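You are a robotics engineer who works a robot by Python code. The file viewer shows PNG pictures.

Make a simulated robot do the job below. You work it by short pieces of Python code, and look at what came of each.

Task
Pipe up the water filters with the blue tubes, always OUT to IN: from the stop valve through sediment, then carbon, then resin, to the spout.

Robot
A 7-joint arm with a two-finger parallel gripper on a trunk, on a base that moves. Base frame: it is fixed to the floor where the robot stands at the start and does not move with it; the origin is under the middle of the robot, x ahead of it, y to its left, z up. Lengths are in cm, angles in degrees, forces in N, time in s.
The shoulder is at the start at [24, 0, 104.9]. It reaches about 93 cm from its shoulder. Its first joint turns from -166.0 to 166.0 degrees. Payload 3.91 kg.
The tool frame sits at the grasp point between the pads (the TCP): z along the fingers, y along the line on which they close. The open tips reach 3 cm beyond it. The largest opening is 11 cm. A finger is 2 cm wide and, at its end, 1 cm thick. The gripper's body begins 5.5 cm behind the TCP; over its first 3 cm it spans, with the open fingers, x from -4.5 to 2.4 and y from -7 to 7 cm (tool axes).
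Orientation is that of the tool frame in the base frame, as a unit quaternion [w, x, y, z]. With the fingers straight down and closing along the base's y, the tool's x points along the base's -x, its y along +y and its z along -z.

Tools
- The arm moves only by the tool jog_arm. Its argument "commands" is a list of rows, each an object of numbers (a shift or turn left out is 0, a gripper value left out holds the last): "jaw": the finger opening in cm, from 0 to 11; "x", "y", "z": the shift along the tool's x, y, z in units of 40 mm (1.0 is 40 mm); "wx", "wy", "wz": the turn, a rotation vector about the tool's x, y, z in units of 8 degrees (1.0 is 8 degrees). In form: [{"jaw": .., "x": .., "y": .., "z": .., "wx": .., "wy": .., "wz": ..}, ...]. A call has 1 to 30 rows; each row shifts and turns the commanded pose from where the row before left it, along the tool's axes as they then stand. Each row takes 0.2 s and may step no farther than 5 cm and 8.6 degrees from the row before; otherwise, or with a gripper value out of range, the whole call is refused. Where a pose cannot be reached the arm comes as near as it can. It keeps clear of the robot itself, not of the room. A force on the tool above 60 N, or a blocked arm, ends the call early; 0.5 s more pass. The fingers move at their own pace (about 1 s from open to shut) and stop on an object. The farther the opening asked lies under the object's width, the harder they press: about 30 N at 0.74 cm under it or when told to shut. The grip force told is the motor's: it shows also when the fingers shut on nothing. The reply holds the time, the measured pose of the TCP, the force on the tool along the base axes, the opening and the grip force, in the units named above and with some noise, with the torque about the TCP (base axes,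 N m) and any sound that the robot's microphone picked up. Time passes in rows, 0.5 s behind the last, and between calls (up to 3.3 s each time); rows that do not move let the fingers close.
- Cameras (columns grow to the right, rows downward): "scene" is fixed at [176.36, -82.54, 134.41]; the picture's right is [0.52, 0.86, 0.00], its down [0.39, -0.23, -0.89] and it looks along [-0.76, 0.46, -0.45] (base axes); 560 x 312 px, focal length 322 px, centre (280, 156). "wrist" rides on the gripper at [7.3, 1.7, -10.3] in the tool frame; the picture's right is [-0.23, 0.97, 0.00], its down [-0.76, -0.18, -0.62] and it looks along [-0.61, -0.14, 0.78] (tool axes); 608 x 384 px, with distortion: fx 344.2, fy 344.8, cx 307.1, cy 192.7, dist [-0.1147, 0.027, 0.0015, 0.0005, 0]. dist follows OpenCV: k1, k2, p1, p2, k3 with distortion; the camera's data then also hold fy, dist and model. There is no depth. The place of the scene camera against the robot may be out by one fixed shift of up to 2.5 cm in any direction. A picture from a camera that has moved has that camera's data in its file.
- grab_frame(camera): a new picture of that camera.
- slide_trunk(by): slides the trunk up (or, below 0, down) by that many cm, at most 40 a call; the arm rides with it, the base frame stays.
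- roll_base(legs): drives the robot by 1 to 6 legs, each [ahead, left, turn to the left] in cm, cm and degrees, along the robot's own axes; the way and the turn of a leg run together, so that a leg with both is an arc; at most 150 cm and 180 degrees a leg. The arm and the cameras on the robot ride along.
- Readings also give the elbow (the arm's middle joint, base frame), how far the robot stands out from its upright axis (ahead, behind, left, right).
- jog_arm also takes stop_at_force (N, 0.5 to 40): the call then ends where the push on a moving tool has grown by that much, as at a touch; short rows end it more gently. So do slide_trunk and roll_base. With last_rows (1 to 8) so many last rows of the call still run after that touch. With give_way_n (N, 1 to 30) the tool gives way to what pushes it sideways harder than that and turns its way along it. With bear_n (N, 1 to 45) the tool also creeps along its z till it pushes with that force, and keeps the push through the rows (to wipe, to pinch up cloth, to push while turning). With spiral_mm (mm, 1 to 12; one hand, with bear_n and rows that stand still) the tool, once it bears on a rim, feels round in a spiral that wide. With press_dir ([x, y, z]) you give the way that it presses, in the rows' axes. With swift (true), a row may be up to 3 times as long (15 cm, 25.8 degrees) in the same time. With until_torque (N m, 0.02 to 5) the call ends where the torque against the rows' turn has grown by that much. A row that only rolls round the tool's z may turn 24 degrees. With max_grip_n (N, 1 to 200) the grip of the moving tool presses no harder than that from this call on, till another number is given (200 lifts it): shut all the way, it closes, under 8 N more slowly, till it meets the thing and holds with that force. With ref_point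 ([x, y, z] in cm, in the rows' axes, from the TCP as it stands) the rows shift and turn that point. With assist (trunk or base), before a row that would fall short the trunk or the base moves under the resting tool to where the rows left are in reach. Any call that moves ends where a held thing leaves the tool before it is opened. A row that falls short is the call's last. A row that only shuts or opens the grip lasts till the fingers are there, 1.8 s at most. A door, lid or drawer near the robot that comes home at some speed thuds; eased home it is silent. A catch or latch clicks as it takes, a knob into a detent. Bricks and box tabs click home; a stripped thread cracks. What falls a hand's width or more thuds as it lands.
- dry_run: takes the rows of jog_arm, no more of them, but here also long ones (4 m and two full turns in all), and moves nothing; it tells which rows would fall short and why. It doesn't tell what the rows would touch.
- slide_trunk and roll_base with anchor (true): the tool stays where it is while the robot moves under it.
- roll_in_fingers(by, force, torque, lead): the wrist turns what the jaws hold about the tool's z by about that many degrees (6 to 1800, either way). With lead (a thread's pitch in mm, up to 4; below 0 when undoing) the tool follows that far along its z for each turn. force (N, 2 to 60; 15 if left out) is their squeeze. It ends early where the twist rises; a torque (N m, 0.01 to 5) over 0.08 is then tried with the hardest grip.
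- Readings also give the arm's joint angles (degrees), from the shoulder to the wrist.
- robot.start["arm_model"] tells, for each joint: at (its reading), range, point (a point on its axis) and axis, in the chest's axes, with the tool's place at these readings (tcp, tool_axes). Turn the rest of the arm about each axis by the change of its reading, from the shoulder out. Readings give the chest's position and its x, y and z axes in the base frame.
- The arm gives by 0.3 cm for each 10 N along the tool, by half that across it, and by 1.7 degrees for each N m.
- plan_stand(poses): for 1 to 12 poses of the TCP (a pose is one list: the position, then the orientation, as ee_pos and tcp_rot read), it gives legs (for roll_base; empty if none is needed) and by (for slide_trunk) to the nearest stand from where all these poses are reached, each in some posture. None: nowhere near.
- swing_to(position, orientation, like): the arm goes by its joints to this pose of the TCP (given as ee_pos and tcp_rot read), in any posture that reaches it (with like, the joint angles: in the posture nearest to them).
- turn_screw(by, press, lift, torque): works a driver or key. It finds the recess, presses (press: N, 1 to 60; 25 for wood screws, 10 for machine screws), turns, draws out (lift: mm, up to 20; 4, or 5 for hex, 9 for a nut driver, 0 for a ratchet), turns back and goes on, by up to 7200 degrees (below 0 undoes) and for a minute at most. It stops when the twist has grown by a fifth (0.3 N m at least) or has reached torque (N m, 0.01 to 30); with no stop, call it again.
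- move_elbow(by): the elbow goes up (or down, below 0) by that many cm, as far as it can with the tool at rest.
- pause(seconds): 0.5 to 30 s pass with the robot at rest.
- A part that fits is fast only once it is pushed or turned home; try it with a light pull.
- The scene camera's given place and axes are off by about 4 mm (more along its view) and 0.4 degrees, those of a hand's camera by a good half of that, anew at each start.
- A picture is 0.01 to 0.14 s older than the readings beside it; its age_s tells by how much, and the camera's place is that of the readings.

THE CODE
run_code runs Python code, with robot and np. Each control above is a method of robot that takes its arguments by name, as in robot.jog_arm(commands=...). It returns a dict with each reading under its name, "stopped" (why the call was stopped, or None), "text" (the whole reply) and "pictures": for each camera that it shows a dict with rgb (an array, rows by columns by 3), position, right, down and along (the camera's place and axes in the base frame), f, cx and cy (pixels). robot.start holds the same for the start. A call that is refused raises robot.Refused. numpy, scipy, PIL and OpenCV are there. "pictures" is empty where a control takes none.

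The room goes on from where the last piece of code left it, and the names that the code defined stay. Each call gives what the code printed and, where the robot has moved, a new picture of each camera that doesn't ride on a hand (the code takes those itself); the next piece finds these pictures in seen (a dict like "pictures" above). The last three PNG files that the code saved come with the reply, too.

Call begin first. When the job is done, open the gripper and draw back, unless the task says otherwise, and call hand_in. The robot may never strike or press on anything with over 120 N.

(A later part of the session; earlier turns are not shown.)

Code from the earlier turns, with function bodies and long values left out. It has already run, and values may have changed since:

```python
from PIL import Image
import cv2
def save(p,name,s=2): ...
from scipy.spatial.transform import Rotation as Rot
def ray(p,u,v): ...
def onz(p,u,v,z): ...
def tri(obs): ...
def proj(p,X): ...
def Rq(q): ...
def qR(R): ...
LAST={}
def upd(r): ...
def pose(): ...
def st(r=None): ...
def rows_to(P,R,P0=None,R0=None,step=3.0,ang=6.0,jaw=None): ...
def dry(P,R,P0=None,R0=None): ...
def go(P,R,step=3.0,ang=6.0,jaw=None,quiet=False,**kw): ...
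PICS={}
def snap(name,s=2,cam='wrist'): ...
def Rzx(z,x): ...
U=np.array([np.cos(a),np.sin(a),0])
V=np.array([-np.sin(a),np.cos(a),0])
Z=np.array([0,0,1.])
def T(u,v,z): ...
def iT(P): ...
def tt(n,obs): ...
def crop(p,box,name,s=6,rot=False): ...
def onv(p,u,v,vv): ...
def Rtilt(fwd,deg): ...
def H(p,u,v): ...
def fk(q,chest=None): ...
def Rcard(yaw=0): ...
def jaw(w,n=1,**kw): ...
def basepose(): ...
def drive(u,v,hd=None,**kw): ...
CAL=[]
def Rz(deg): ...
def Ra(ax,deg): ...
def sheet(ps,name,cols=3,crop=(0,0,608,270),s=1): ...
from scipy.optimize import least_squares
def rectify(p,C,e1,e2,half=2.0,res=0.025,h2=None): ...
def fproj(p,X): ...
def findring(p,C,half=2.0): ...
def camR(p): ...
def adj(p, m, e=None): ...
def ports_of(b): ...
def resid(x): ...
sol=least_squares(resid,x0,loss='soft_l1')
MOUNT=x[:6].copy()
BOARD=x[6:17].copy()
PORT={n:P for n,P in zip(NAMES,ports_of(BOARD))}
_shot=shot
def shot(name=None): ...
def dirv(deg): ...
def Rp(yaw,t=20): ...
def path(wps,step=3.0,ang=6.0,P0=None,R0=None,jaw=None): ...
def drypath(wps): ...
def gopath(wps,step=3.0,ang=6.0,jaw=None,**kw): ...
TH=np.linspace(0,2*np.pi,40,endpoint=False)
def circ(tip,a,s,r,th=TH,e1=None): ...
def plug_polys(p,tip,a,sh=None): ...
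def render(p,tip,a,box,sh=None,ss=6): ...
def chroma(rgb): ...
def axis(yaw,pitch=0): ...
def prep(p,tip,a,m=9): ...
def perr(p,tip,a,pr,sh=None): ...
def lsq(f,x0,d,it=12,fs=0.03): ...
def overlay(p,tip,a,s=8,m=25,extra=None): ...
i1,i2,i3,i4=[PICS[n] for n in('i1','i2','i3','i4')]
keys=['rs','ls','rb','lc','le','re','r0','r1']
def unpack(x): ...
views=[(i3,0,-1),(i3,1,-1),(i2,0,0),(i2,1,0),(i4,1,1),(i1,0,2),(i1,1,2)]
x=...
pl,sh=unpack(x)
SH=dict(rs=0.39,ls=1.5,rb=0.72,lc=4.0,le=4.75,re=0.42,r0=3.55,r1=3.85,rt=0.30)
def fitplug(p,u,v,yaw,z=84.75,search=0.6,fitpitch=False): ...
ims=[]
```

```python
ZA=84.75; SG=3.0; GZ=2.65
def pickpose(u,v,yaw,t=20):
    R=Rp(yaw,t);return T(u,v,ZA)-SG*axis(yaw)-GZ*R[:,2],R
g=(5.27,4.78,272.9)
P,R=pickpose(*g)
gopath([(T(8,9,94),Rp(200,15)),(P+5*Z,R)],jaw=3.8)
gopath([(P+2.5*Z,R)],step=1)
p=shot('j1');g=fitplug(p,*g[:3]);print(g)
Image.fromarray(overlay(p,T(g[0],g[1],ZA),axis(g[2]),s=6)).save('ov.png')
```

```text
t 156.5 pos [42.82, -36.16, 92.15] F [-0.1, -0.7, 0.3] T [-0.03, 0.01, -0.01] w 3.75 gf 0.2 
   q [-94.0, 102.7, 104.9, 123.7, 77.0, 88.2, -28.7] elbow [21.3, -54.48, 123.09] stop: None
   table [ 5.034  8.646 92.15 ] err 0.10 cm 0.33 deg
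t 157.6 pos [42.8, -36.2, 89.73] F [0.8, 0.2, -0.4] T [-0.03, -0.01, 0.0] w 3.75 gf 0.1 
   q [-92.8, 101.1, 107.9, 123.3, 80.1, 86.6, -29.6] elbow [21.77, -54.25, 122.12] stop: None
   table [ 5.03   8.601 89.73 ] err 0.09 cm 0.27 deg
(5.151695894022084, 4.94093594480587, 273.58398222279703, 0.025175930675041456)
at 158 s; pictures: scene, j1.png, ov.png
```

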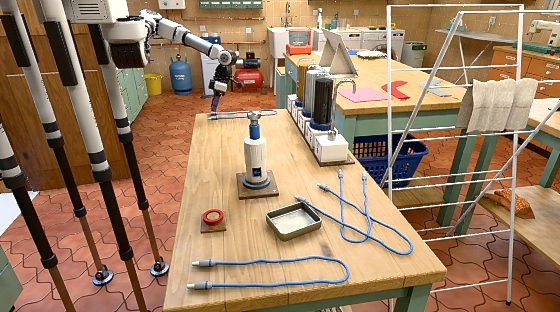

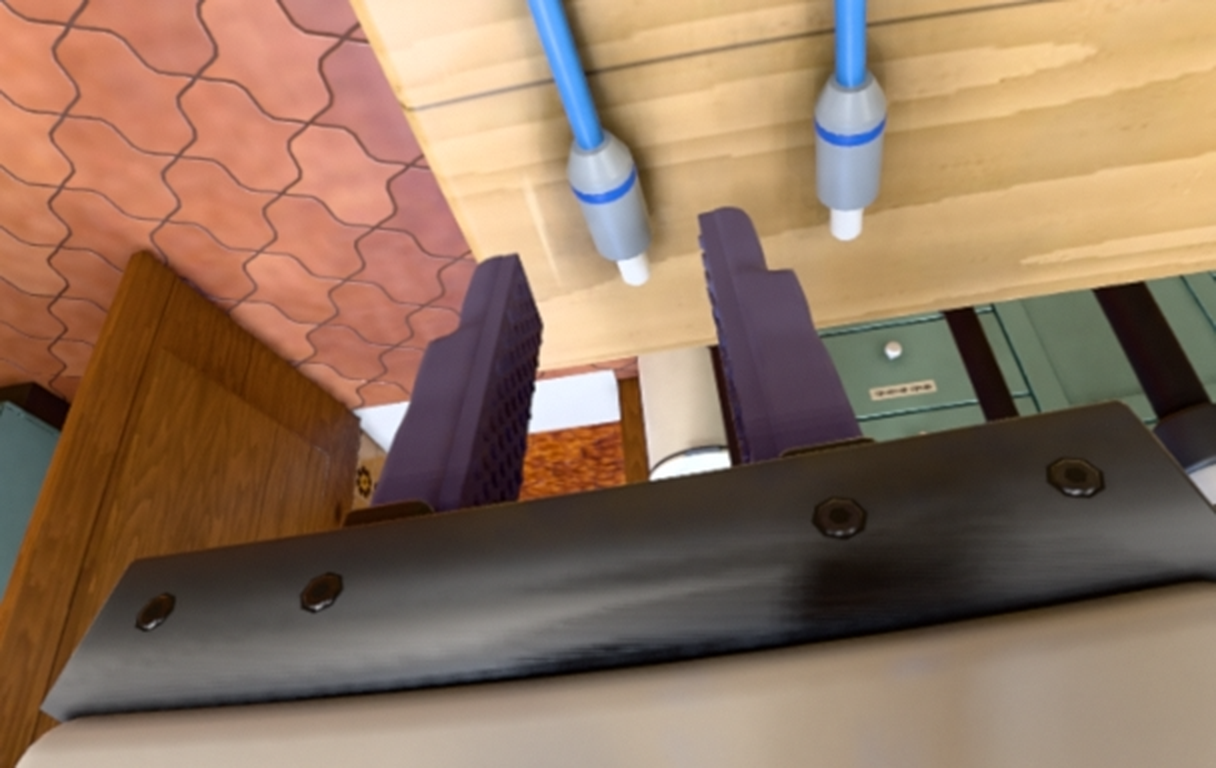

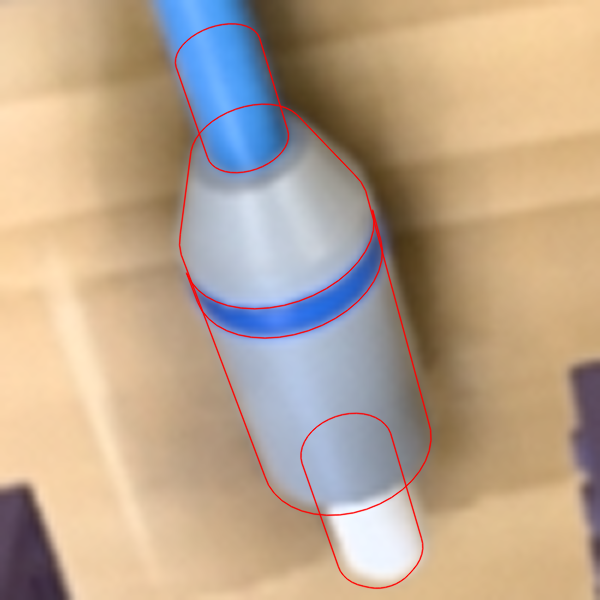

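```python
P,R=pickpose(*g[:3])
gopath([(P+0.6*Z,R)],step=0.6)
P1,_=pose()
r=go(P1-1.3*Z,R,step=0.1,stop_at_force=3,quiet=True)
p=shot('j2');st();print(iT(pose()[0]),'target',iT(P));g2=fitplug(p,*g[:3],search=0);print(g2)
def intool(p,tip,a):
    P,R=p['tcp'];return R.T@(tip-P),R.T@a
print(intool(p,T(g2[0],g2[1],ZA),axis(g2[2])))
Image.fromarray(overlay(p,T(g2[0],g2[1],ZA),axis(g2[2]),s=6)).save('ov.png')
```

```text
t 159.1 pos [42.85, -35.97, 87.92] F [0.3, 0.0, -0.1] T [0.02, -0.04, 0.0] w 3.75 gf 0.1 
   q [-92.2, 98.7, 109.6, 122.1, 82.5, 86.2, -30.1] elbow [21.48, -53.33, 120.35] stop: None
   table [ 4.993  8.834 87.92 ] err 0.12 cm 0.28 deg
t 161.5 pos [42.64, -35.85, 87.11] F [0.4, 0.4, 0.0] T [0.0, -0.03, 0.0] w 3.75 gf 0.0 
   q [-92.1, 98.0, 110.4, 121.7, 83.2, 85.5, -29.9] elbow [21.56, -53.13, 119.96] stop: stopped in row 10: the force on the tool changed by as much as was asked; the commanded pose now lies on the row's line, as far along as the tool got
   err 0.55 cm 0.26 deg
clock: 161.5
ee_pos: [42.64, -35.85, 87.11]
tcp_rot: [0.103, 0.796, 0.58, -0.139]
ft_force: [0.4, 0.4, 0.0]
wrist_torque: [0.0, -0.03, 0.0]
grip_width: 3.75
grip_force: 0.0
joint angles: [-92.1, 98.0, 110.4, 121.7, 83.2, 85.5, -29.9]
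elbow: [21.56, -53.13, 119.96]
joints allow a turn about the tool's z of: [200.0, -140.0]
trunk travel left (down, up): [-67.6, 0.6]
robot x, y, heading: [45.58, -90.84, 68.8]
stands out: [63.4, 34.0, 42.7, 34.0]
chest position: [50.72, -77.66, 116.03]
chest axes: [[0.3617, 0.9323, 0.0], [-0.9323, 0.3617, 0.0], [0.0, 0.0, 1.0]]
stopped in row 10: the force on the tool changed by as much as was asked; the commanded pose now lies on the row's line, as far along as the tool got
t 162.0 pos [42.64, -35.85, 87.11] F [0.5, -1.1, 0.8] T [0.01, 0.0, -0.02] w 3.75 gf 0.1 
   q [-92.1, 98.0, 110.4, 121.7, 83.2, 85.5, -29.8] elbow [21.5, -53.28, 119.96] stop: None
[ 4.754  8.87  87.11 ] target [ 4.908  8.84  87.24 ]
(5.1926122398885965, 4.810961259089664, 273.56391059133705, 0.03427013369703677)
(array([-3.029,  0.191,  3.609]), array([-0.94 ,  0.003,  0.341]))
at 162 s; pictures: scene, j2.png, ov.png
```

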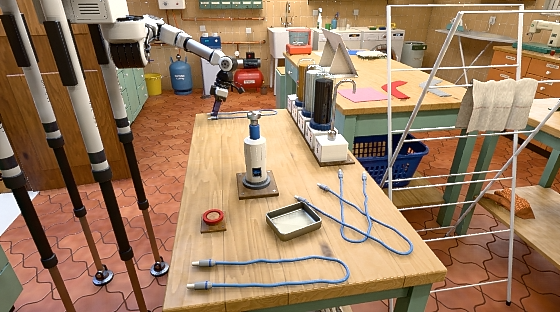

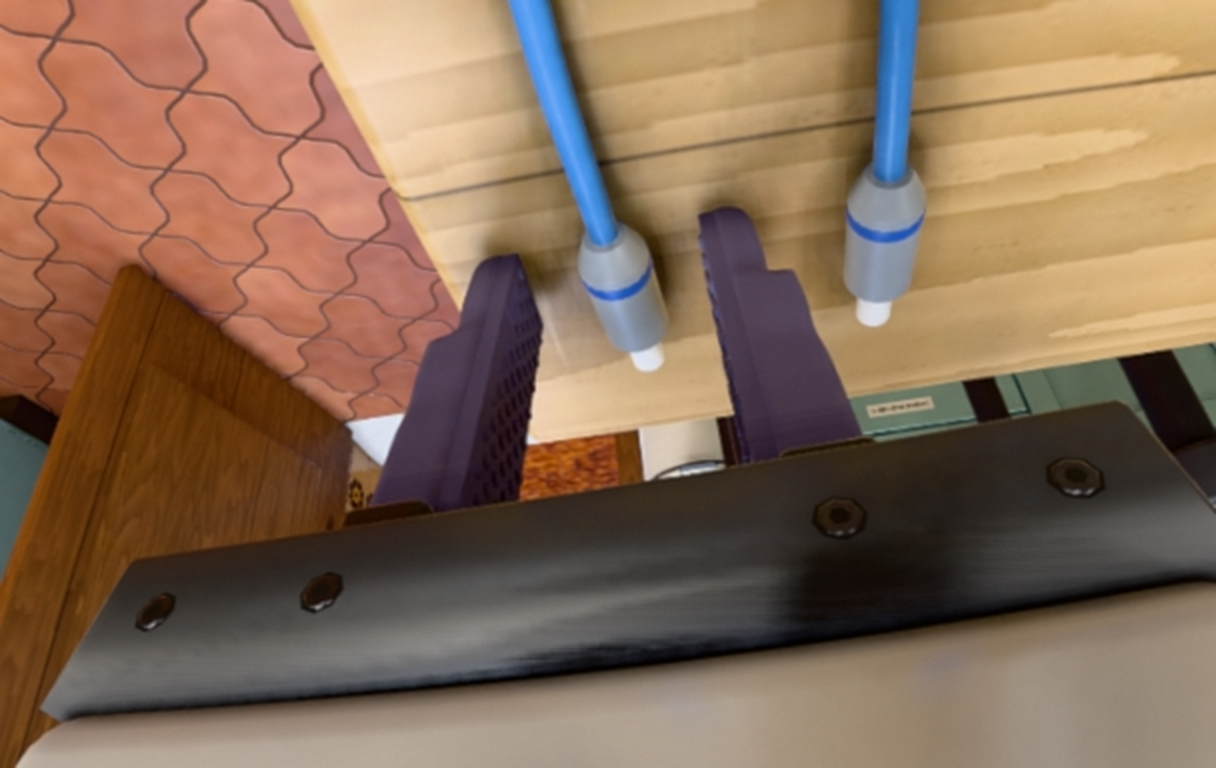

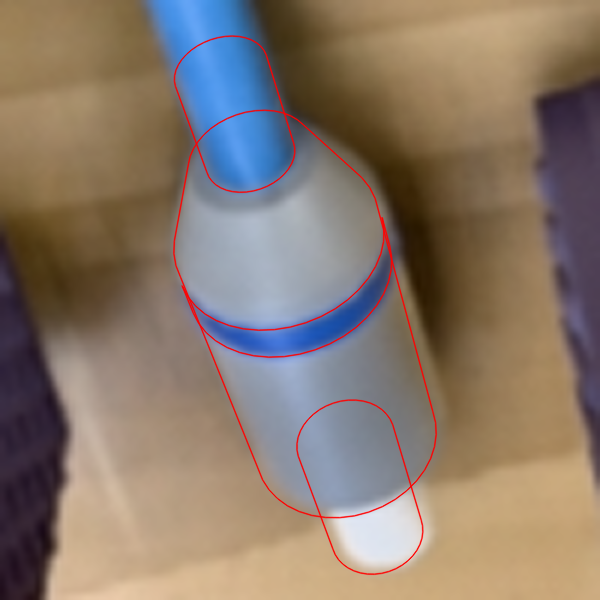

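```python
def rel(d,n=1,w=None,**kw):
    # shift d (base axes, cm) in n rows
    P,R=pose();t=R.T@np.array(d,float)/4/n
    row=dict(x=float(t[0]),y=float(t[1]),z=float(t[2]))
    if w is not None:
        ww=R.T@np.array(w,float)/8/n;row.update(wx=float(ww[0]),wy=float(ww[1]),wz=float(ww[2]))
    extra=kw.pop('extra',[])
    r=upd(robot.jog_arm(commands=[row]*n+extra,**kw));return r
P,R=pose()
rel(0.19*R[:,1]+0.2*axis(273.5)+0.04*Z,2)
p0=shot('j3');g3=fitplug(p0,*g2[:3],search=0);print(intool(p0,T(g3[0],g3[1],ZA),axis(g3[2])))
jaw(1.9,1);jaw(0,3,max_grip_n=200)
p1=shot('j4');st()
rel(4*Z,6);p2=shot('j5');st()
sheet([p0,p1,p2],'sheet',3,(255,90,365,220),5)
```

```text
(array([-2.642, -0.112,  3.616]), array([-0.94 , -0.002,  0.341]))
t 163.7 pos [42.94, -36.16, 87.25] F [-0.7, -0.1, 0.0] T [-0.01, 0.02, 0.01] w 1.88 gf 0.0 
   q [-92.3, 98.0, 110.5, 122.1, 83.2, 85.4, -30.5] elbow [21.45, -53.25, 120.18] stop: None
t 164.7 pos [42.94, -36.16, 87.26] F [-0.3, -0.4, -0.5] T [0.01, 0.02, 0.0] w 1.34 gf 30.2 
   q [-92.3, 98.0, 110.5, 122.1, 83.1, 85.4, -30.5] elbow [21.45, -53.25, 120.18] stop: None
t 165.2 pos [42.94, -36.16, 87.26] F [-0.4, 0.6, -0.3] T [-0.01, 0.02, 0.01] w 1.34 gf 29.9 
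   q [-92.3, 98.0, 110.5, 122.1, 83.1, 85.4, -30.5] elbow [21.45, -53.25, 120.18] stop: None
t 167.2 pos [42.94, -36.16, 91.25] F [-0.4, -0.1, -0.5] T [0.02, 0.0, 0.02] w 1.34 gf 30.2 
   q [-93.8, 101.6, 105.7, 123.7, 78.2, 87.7, -30.0] elbow [21.66, -54.41, 122.18] stop: None
at 167 s; pictures: scene, j4.png, j5.png, sheet.png
```

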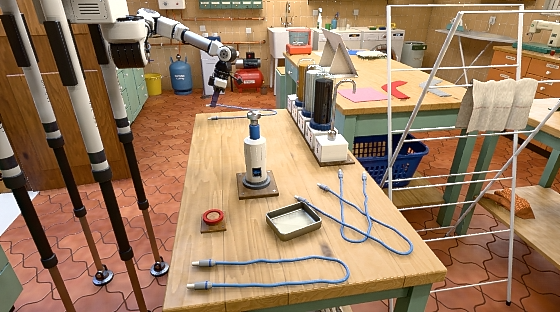

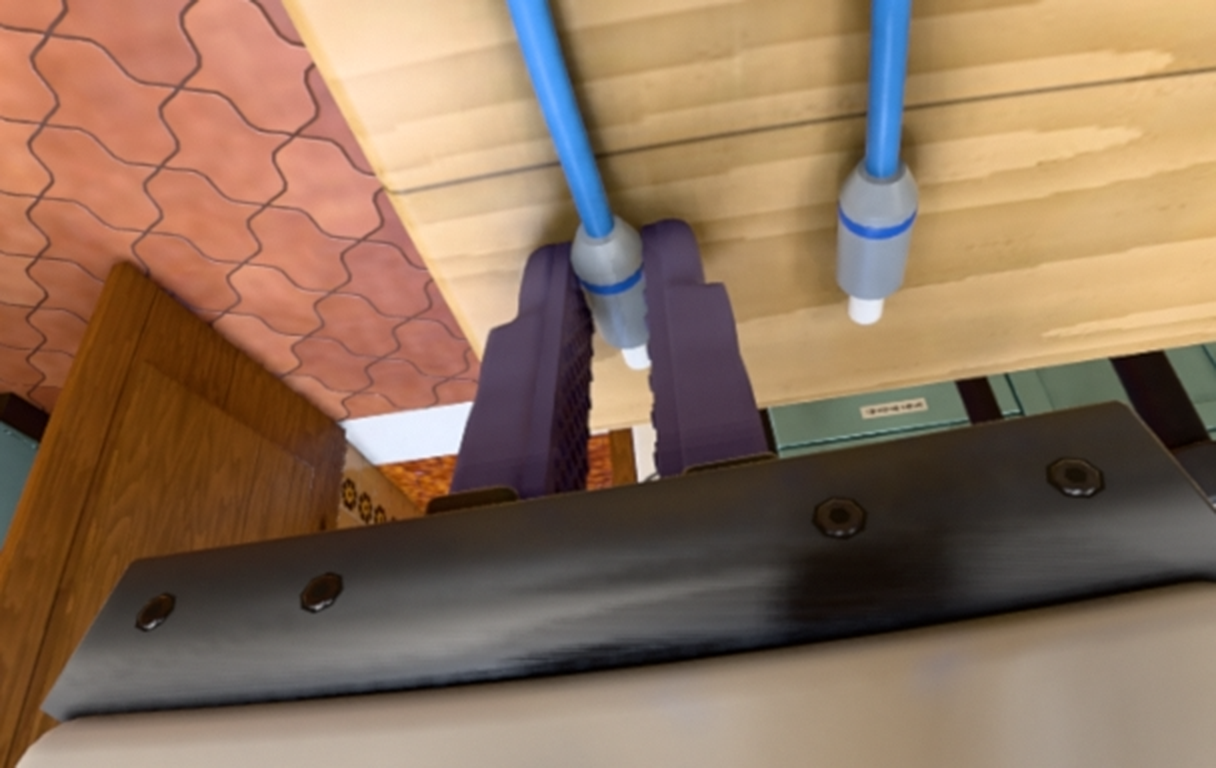

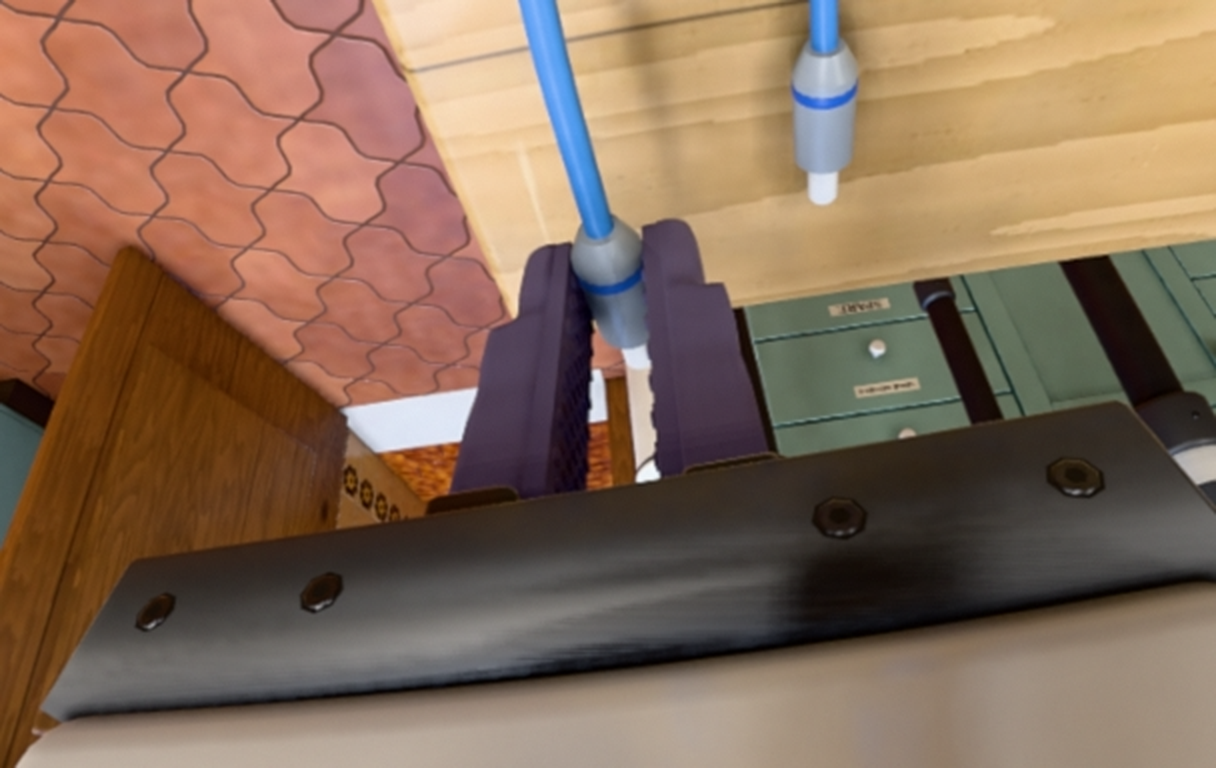

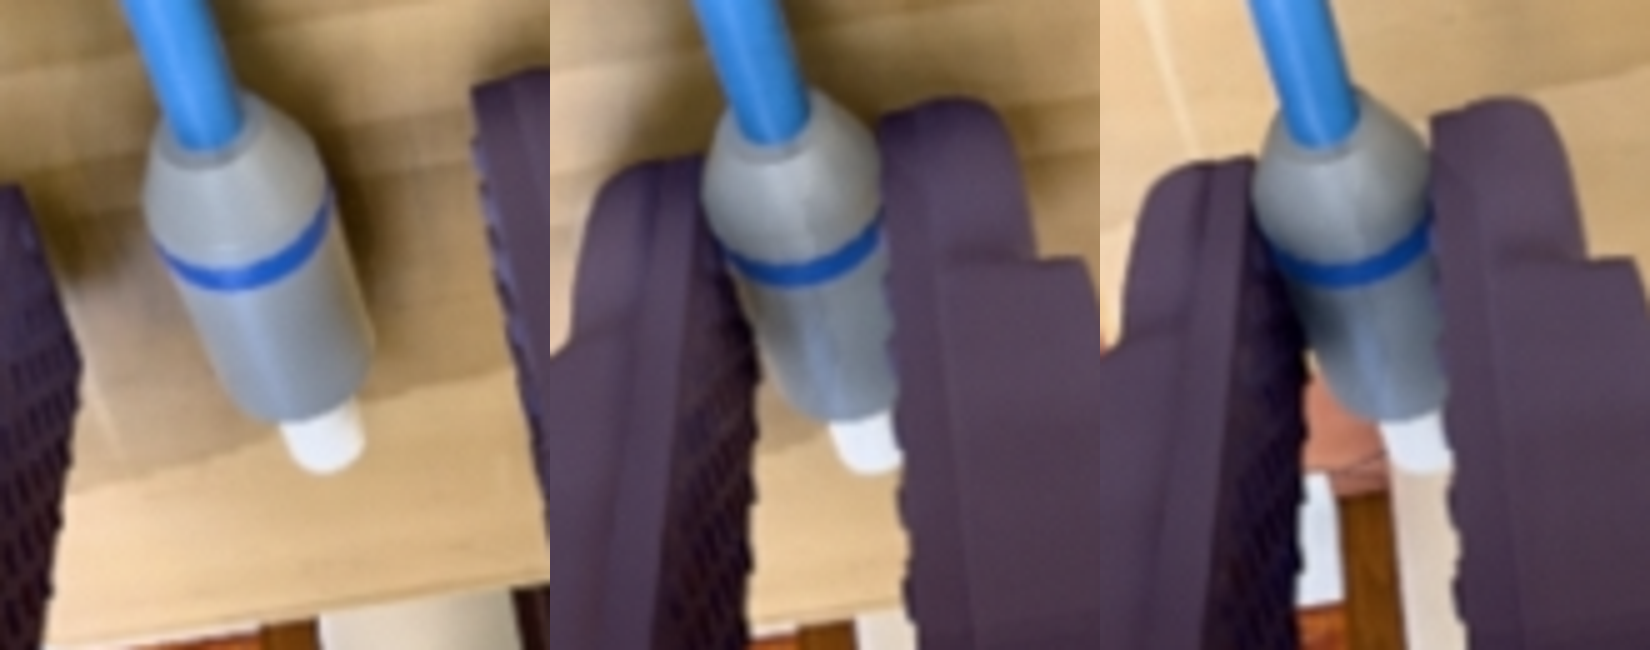

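```python
TIP=np.array([-2.64,-0.06,3.64]);AX=np.array([-0.94,0,0.341]);AX/=np.linalg.norm(AX)
gopath([(T(8,12,102),Rp(265)),(T(20,18,106),Rp(180)),(T(18,28,102),Rp(90))],step=2.5,ang=6)
p=shot('k1')
S=robot.grab_frame(camera='scene')['pictures']['scene'];crop(S,(180,30,340,170),'c2',7)
```

```text
t 175.4 pos [61.92, -23.0, 102.04] F [-0.6, 0.0, -0.1] T [0.04, -0.01, 0.0] w 1.34 gf 29.8 
   q [-77.0, 96.8, 84.5, 125.3, 96.8, 77.1, 130.1] elbow [26.92, -44.96, 120.33] stop: None
   table [ 18.083  27.822 102.04 ] err 0.20 cm 0.57 deg
at 176 s; pictures: scene, k1.png, c2.png
```

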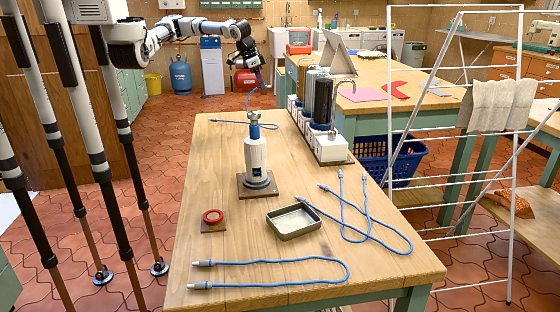

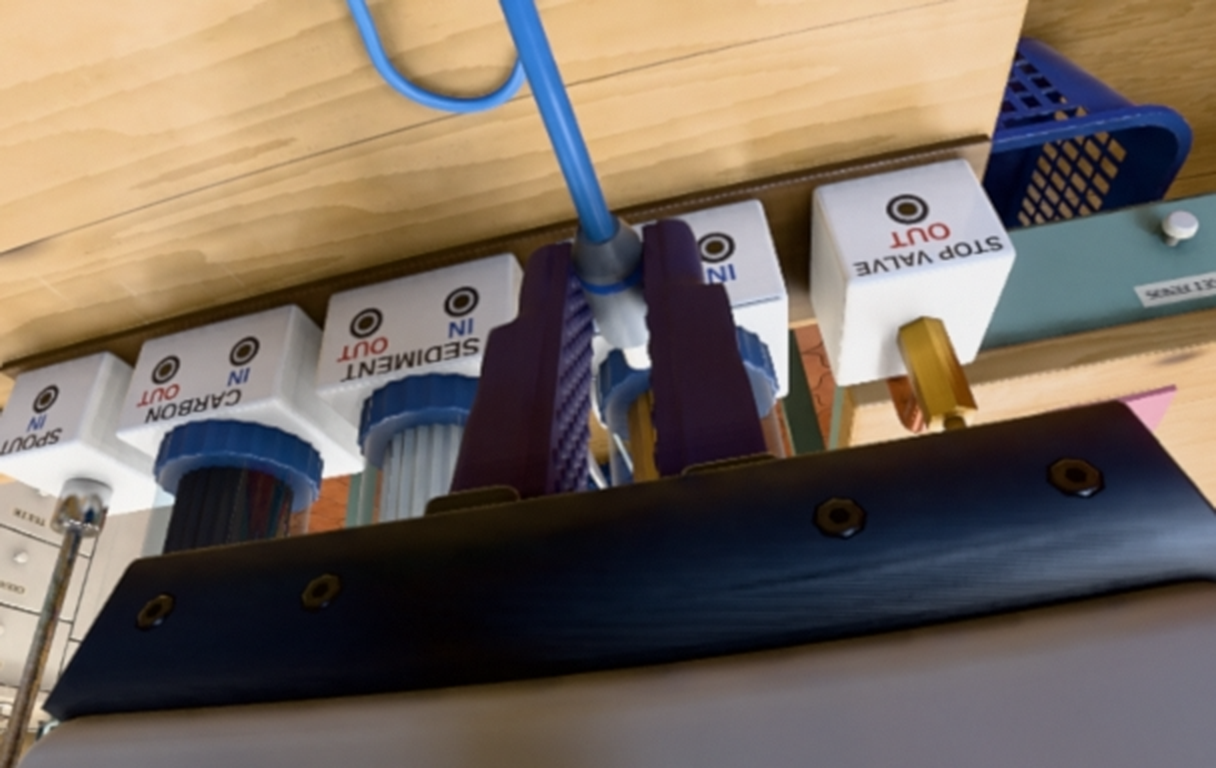

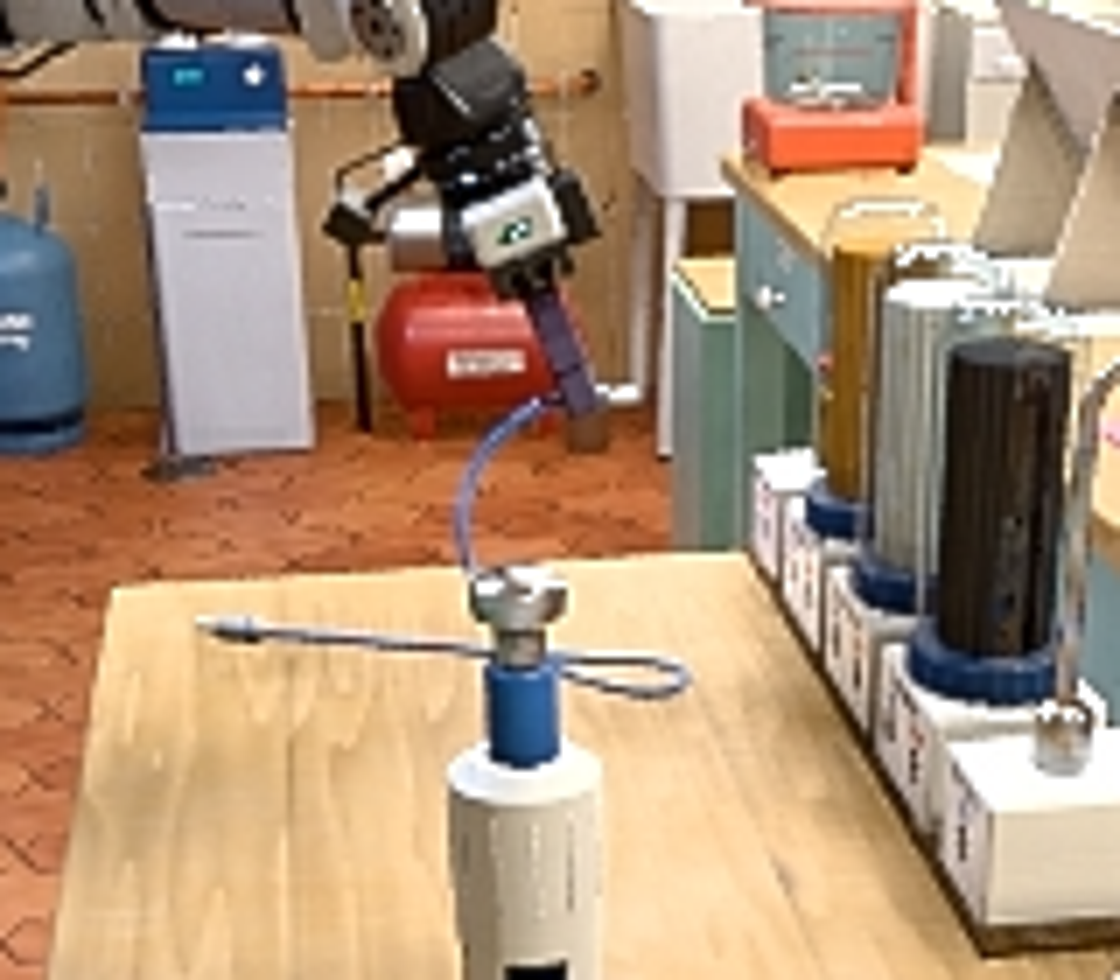

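```python
E=sol.x[17:].reshape(-1,6)
CALC=[adj(p,MOUNT,E[i]) for i,p in enumerate(CAL)]
gm=np.zeros((384,608),np.uint8)
for poly in ([(330,280),(372,280),(408,355),(340,540),(160,550),(255,370)],[(862,170),(915,165),(1010,225),(1160,385),(965,430),(862,265)],[(0,560),(130,540),(1130,390),(1216,370),(1216,768),(0,768)]):
    cv2.fillPoly(gm,[np.array(poly)//2],255)
VF=BOARD[8];RES=0.025;CU,CZ,HU,HZ=30.5,88.3,28.5,3.5
def facept(u,z): return T(u,VF+BOARD[10]*(u-30),z)
Uf=facept(31,0)-facept(30,0)
acc=0;ws=0
for p in CALC:
    im=rectify(p,facept(CU,CZ),Uf,-Z,HU,RES,HZ).astype(np.float32)
    q=dict(p);q['rgb']=np.dstack([255-cv2.dilate(gm,np.ones((5,5)))]*3);m=rectify(q,facept(CU,CZ),Uf,-Z,HU,RES,HZ)[...,0]>250
    uu=np.arange(im.shape[1])*RES+CU-HU;c=iT(p['position']);d=np.sqrt((uu-c[0])**2+(c[1]-VF)**2+(c[2]-CZ)**2)
    w=cv2.GaussianBlur(cv2.erode(m.astype(np.float32),np.ones((15,15))),(0,0),3)*m*((20/d)**3*(VF-c[1])/d)**3
    acc=acc+im*w[...,None];ws=ws+w
MOS=(acc/(ws[...,None]+1e-9)).astype(np.uint8)
Image.fromarray(np.vstack([MOS[:,:1140],MOS[:,1140:2280]])).save('mos.png')
sheet([PICS['j4'],PICS['j5'],PICS['k1']],'sheet',3,(275,95,345,195),8)
```

```text
at 176 s; pictures: mos.png, sheet.png
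```

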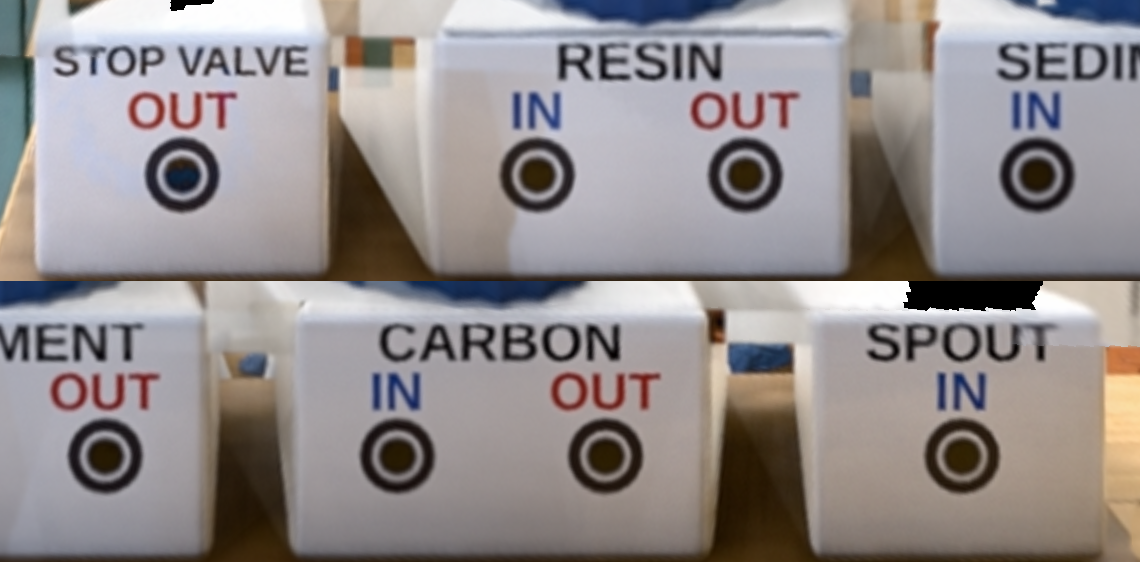

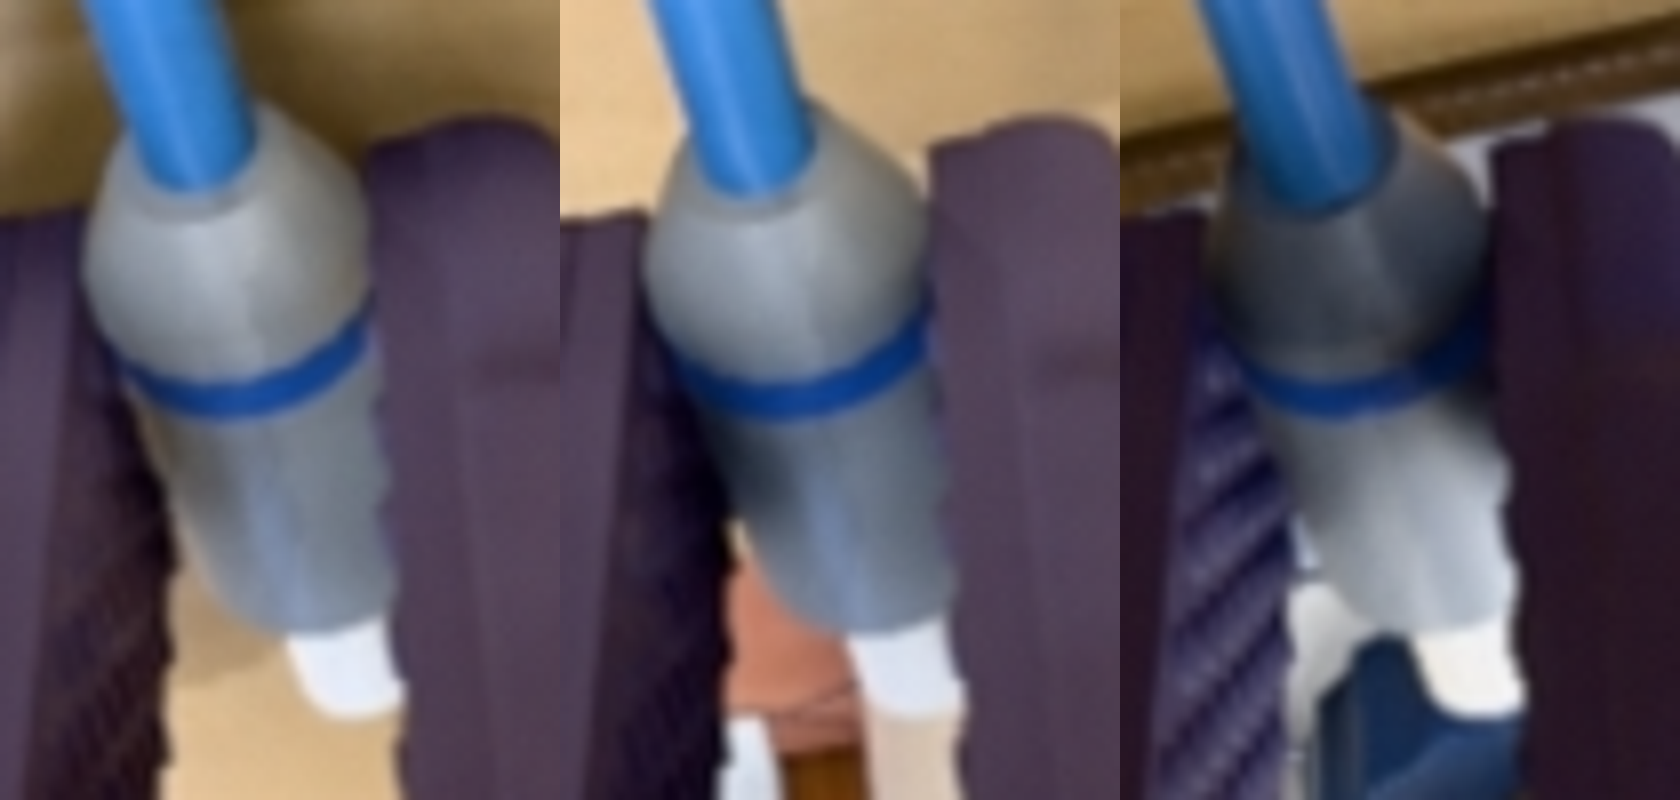

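```python
MG=MOS.astype(np.float32).mean(2)
LM=[]
for u in BOARD[:8]: LM+= [(u,87.43,1.05,1.05)]
for u,o in zip(BOARD[:8],[1,0,1,0,1,0,1,0]): LM+=[(u,89.05,1.5 if o else 0.85,0.6)]
for u in (4.8,6.55,8.3,17,19,28.3,30.5,32.7,41.3,43,44.7,53.4,55.6): LM+=[(u,90.25,1.2,0.6)]
def locate(p,verbose=False):
    q=p;tot=np.zeros(6)
    for rep in range(2):
        obs=[]
        for u,z,hu,hz in LM:
            C=facept(u,z);uv=fproj(q,C)[0]
            if not(10<uv[0]<598 and 8<uv[1]<270) or (C-q['position'])@q['along']<1: continue
            cx=int(round((u-CU+HU)/RES));cy=int(round((CZ+HZ-z)/RES));a,b=int(round(hu/RES)),int(round(hz/RES))
            tm=MG[cy-b:cy+b+1,cx-a:cx+a+1];C=facept(cx*RES+CU-HU,CZ+HZ-cy*RES);n=20 if rep==0 else 8
            im=rectify(q,C,Uf,-Z,(a+n)*RES,RES,(b+n)*RES).astype(np.float32).mean(2)
            m=cv2.matchTemplate(im,tm,cv2.TM_CCOEFF_NORMED);_,s,_,(x,y)=cv2.minMaxLoc(m)
            if s<0.88 or not(0<x<m.shape[1]-1 and 0<y<m.shape[0]-1): continue
            dx=0.5*(m[y,x-1]-m[y,x+1])/(m[y,x-1]-2*m[y,x]+m[y,x+1]);dy=0.5*(m[y-1,x]-m[y+1,x])/(m[y-1,x]-2*m[y,x]+m[y+1,x])
            obs.append((C,fproj(q,C+(x+dx-n)*RES*Uf-(y+dy-n)*RES*Z)[0]))
        if len(obs)<1: print('no landmarks');return p
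        Cs=np.array([o[0] for o in obs]);uv=np.array([o[1] for o in obs])
        f=lambda e:np.concatenate([((fproj(adj(p,np.zeros(6),e),Cs)-uv)/0.12).ravel(),e[:3]/0.15,e[3:]/0.06])
        s=least_squares(f,tot,loss='soft_l1');tot=s.x;q=adj(p,np.zeros(6),tot)
    q['tcp']=(p['tcp'][0]+tot[:3],Rot.from_rotvec(np.radians(tot[3:])).as_matrix()@p['tcp'][1])
    if verbose: print('  locate: n',len(obs),'shift',tot,'rms px %.2f'%(np.sqrt(np.mean(f(tot)[:-6]**2))*0.12))
    return q
def tiperr(q,port):
    P,R=q['tcp'];d=P+R@TIP-PORT[port];a=R@AX
    return np.array([d@U,d@V,d@Z]),np.degrees([np.arctan2(a@U,a@V),np.arcsin(a@Z)])
def Rins():
    R=Rp(90);a=R@AX;w=np.cross(a,V);return Rot.from_rotvec(w).as_matrix()@R
def look(port,name=None,ov=True):
    q=locate(shot(name),True);e,ang=tiperr(q,port);print('  tip-port (u,v,z)',e,'angles',ang,'F',LAST['ft_force'])
    if ov:
        P,R=q['tcp'];ex=[(9,fproj(q,circ(PORT[port],V,0,r))) for r in(0.46,0.95)]
        Image.fromarray(overlay(q,P+R@TIP,R@AX,s=7,extra=ex)).save('ov.png')
    return q,e,ang
R=Rins()
gopath([(PORT['stop']-5*V+3*Z-R@TIP,R),(PORT['stop']-2.5*V-R@TIP,R)],step=2)
q,e,ang=look('stop','k2')
```

```text
t 178.3 pos [53.97, -11.44, 89.75] F [0.0, 0.5, -0.5] T [0.03, -0.01, 0.04] w 1.34 gf 29.9 
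   q [-75.5, 87.2, 97.3, 101.8, 103.6, 66.0, 150.8] elbow [27.03, -44.44, 113.74] stop: None
   table [ 6.49  35.725 89.75 ] err 0.20 cm 0.49 deg
  locate: n 3 shift [0.013 0.144 0.058 0.005 0.008 0.004] rms px 0.02
  tip-port (u,v,z) [-0.007 -2.34  -0.191] angles [ 0.008 -0.425] F [0.1, -0.4, -0.7]
at 179 s; pictures: scene, k2.png, ov.png
```

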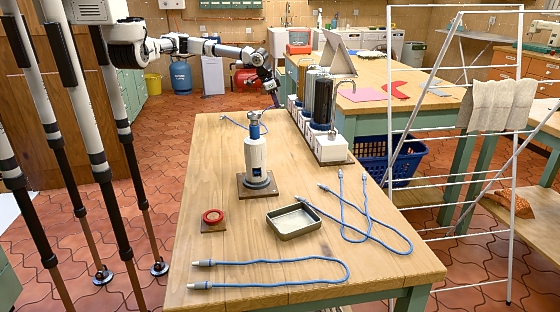

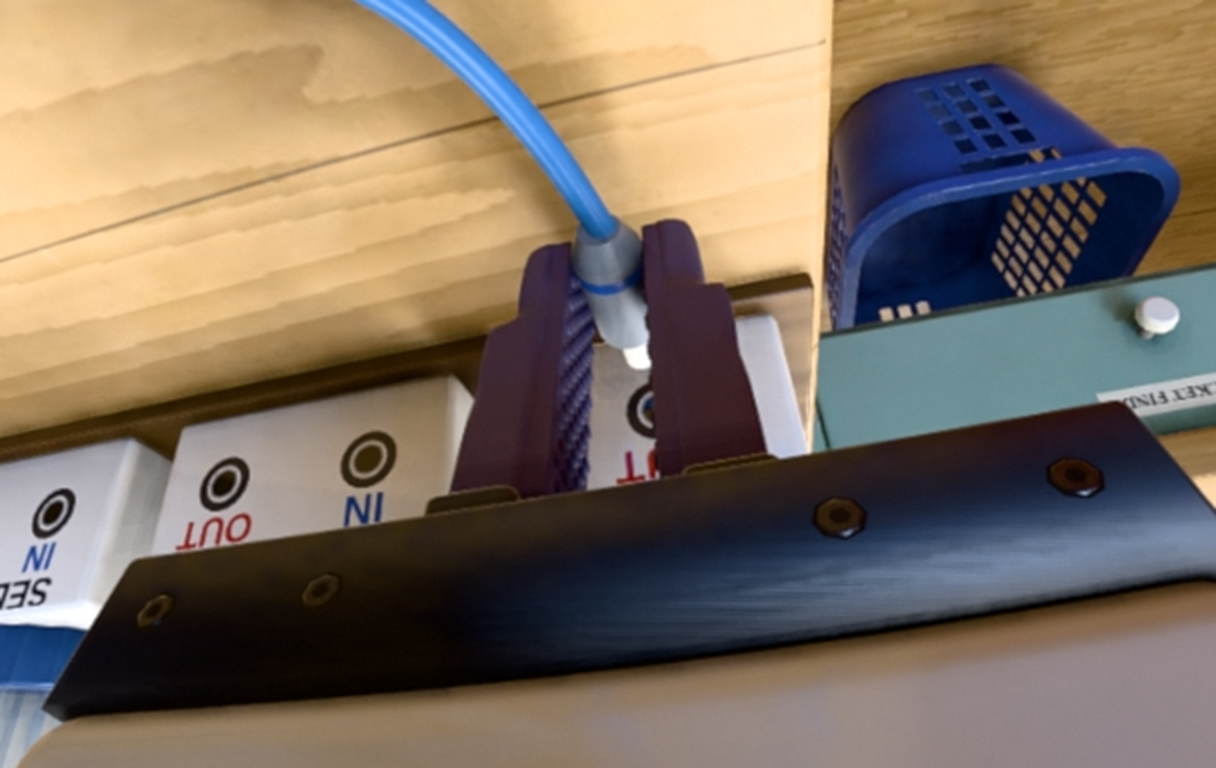

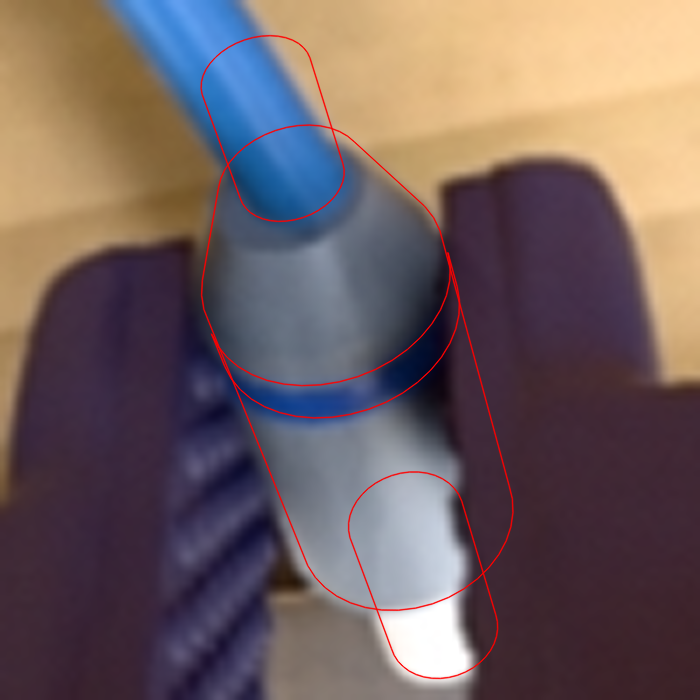

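```python
TIP=np.array([-2.68,-0.1,3.61])
def align(port,gap,tol=0.04,maxit=5,name='k3'):
    for i in range(maxit):
        q,e,ang=look(port,name)
        d=np.array([0,-gap,0])-e
        if max(abs(d[0]),abs(d[2]))<tol and abs(d[1])<0.15: break
        if i==maxit-1: break
        w=np.degrees(np.cross(q['tcp'][1]@AX,V)); 
        if np.linalg.norm(w)<0.4: w=w*0
        r=rel(d[0]*U+d[1]*V+d[2]*Z,max(2,int(np.linalg.norm(d)/0.5)+1),w=w,ref_point=[float(t) for t in TIP])
        if r['stopped']: print(r['text']);break
    return q,e
q,e=align('stop',0.4)
```

```text
locate: n 3 shift [0.013 0.144 0.051 0.004 0.007 0.005] rms px 0.02
  tip-port (u,v,z) [ 0.033 -2.312 -0.157] angles [ 0.007 -0.425] F [0.5, 0.8, 0.1]
  locate: n 4 shift [ 0.039  0.122 -0.075  0.029  0.063  0.001] rms px 0.10
  tip-port (u,v,z) [-0.061 -0.452  0.037] angles [0.127 0.182] F [-0.6, 0.2, -0.2]
  locate: n 4 shift [ 0.105 -0.062  0.106  0.013  0.001  0.009] rms px 0.08
  tip-port (u,v,z) [ 0.234 -0.522  0.147] angles [0.091 0.16 ] F [0.1, 0.8, 0.1]
  locate: n 4 shift [-0.071 -0.035  0.038  0.017  0.017  0.007] rms px 0.12
  tip-port (u,v,z) [-0.199 -0.388 -0.081] angles [-0.065  0.163] F [0.0, -0.9, -0.3]
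  locate: n 4 shift [0.094 0.032 0.053 0.023 0.027 0.007] rms px 0.12
  tip-port (u,v,z) [-0.002 -0.324 -0.008] angles [-0.091  0.136] F [0.3, -0.3, -0.2]
at 186 s; pictures: scene, k3.png, ov.png
```

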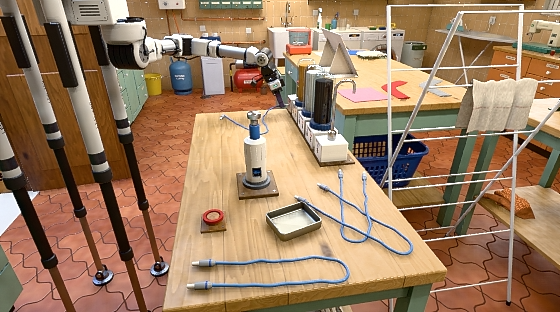

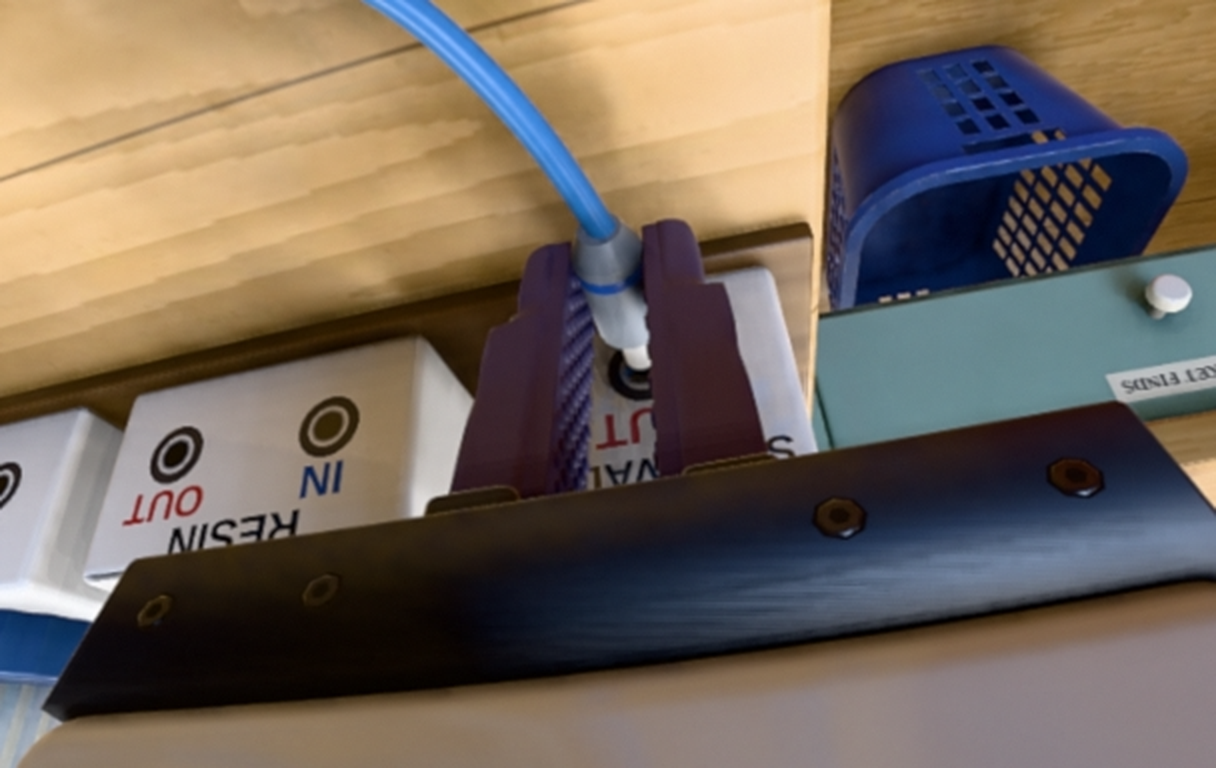

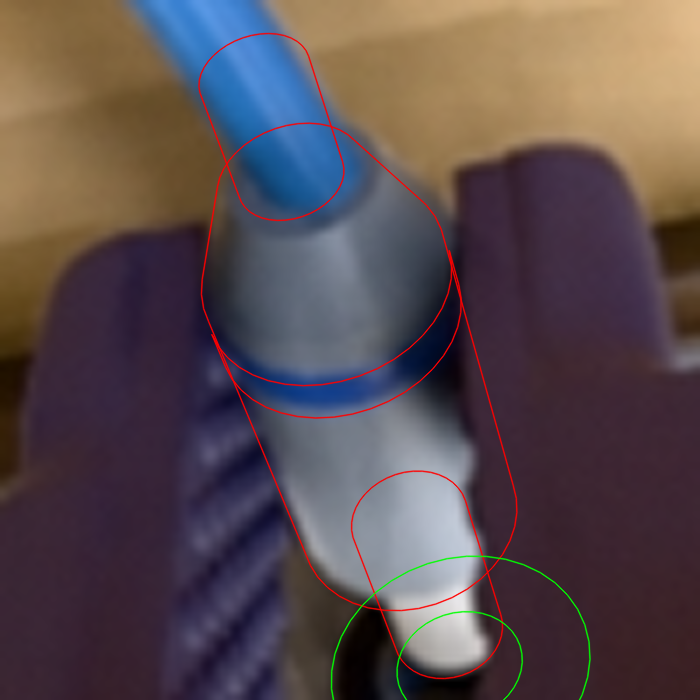

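```python
# tool pose from the (more finely given) camera pose
RM=Rot.from_matrix([p['tcp'][1].T@camR(p) for p in CAL]).mean().as_matrix()
TMt=np.mean([RM@camR(p).T@(p['position']-p['tcp'][0]) for p in CAL],0);print(RM,TMt)
def shot(name=None):
    p=_shot(name);R=camR(p)@RM.T;p['tcp']=(p['position']-R@TMt,R)
    p=adj(p,MOUNT)
    if name: PICS[name]=p
    return p
q,e,ang=look('stop','k3')
r=rel(1.0*V,10,stop_at_force=7);st()
q,e,ang=look('stop','k4')
```

```text
[[-0.227 -0.761 -0.607]
 [ 0.974 -0.178 -0.142]
 [ 0.    -0.624  0.782]] [  7.292   1.712 -10.292]
  locate: n 4 shift [0.096 0.032 0.052 0.023 0.026 0.007] rms px 0.12
  tip-port (u,v,z) [ 0.002 -0.375 -0.112] angles [0.025 0.078] F [0.1, -0.3, 0.2]
t 189.1 pos [54.91, -8.72, 89.98] F [-1.3, -3.0, 2.4] T [0.04, 0.0, 0.03] w 1.33 gf 30.1 
   q [-71.4, 86.4, 96.1, 96.1, 103.2, 66.2, 152.5] elbow [29.19, -42.52, 112.88] stop: None
  locate: n 6 shift [ 0.02  -0.056  0.022  0.042  0.058  0.001] rms px 0.10
  tip-port (u,v,z) [0.015 0.439 0.052] angles [-0.108  0.183] F [-1.9, -2.3, 2.0]
at 190 s; pictures: scene, k3.png, k4.png, ov.png
```

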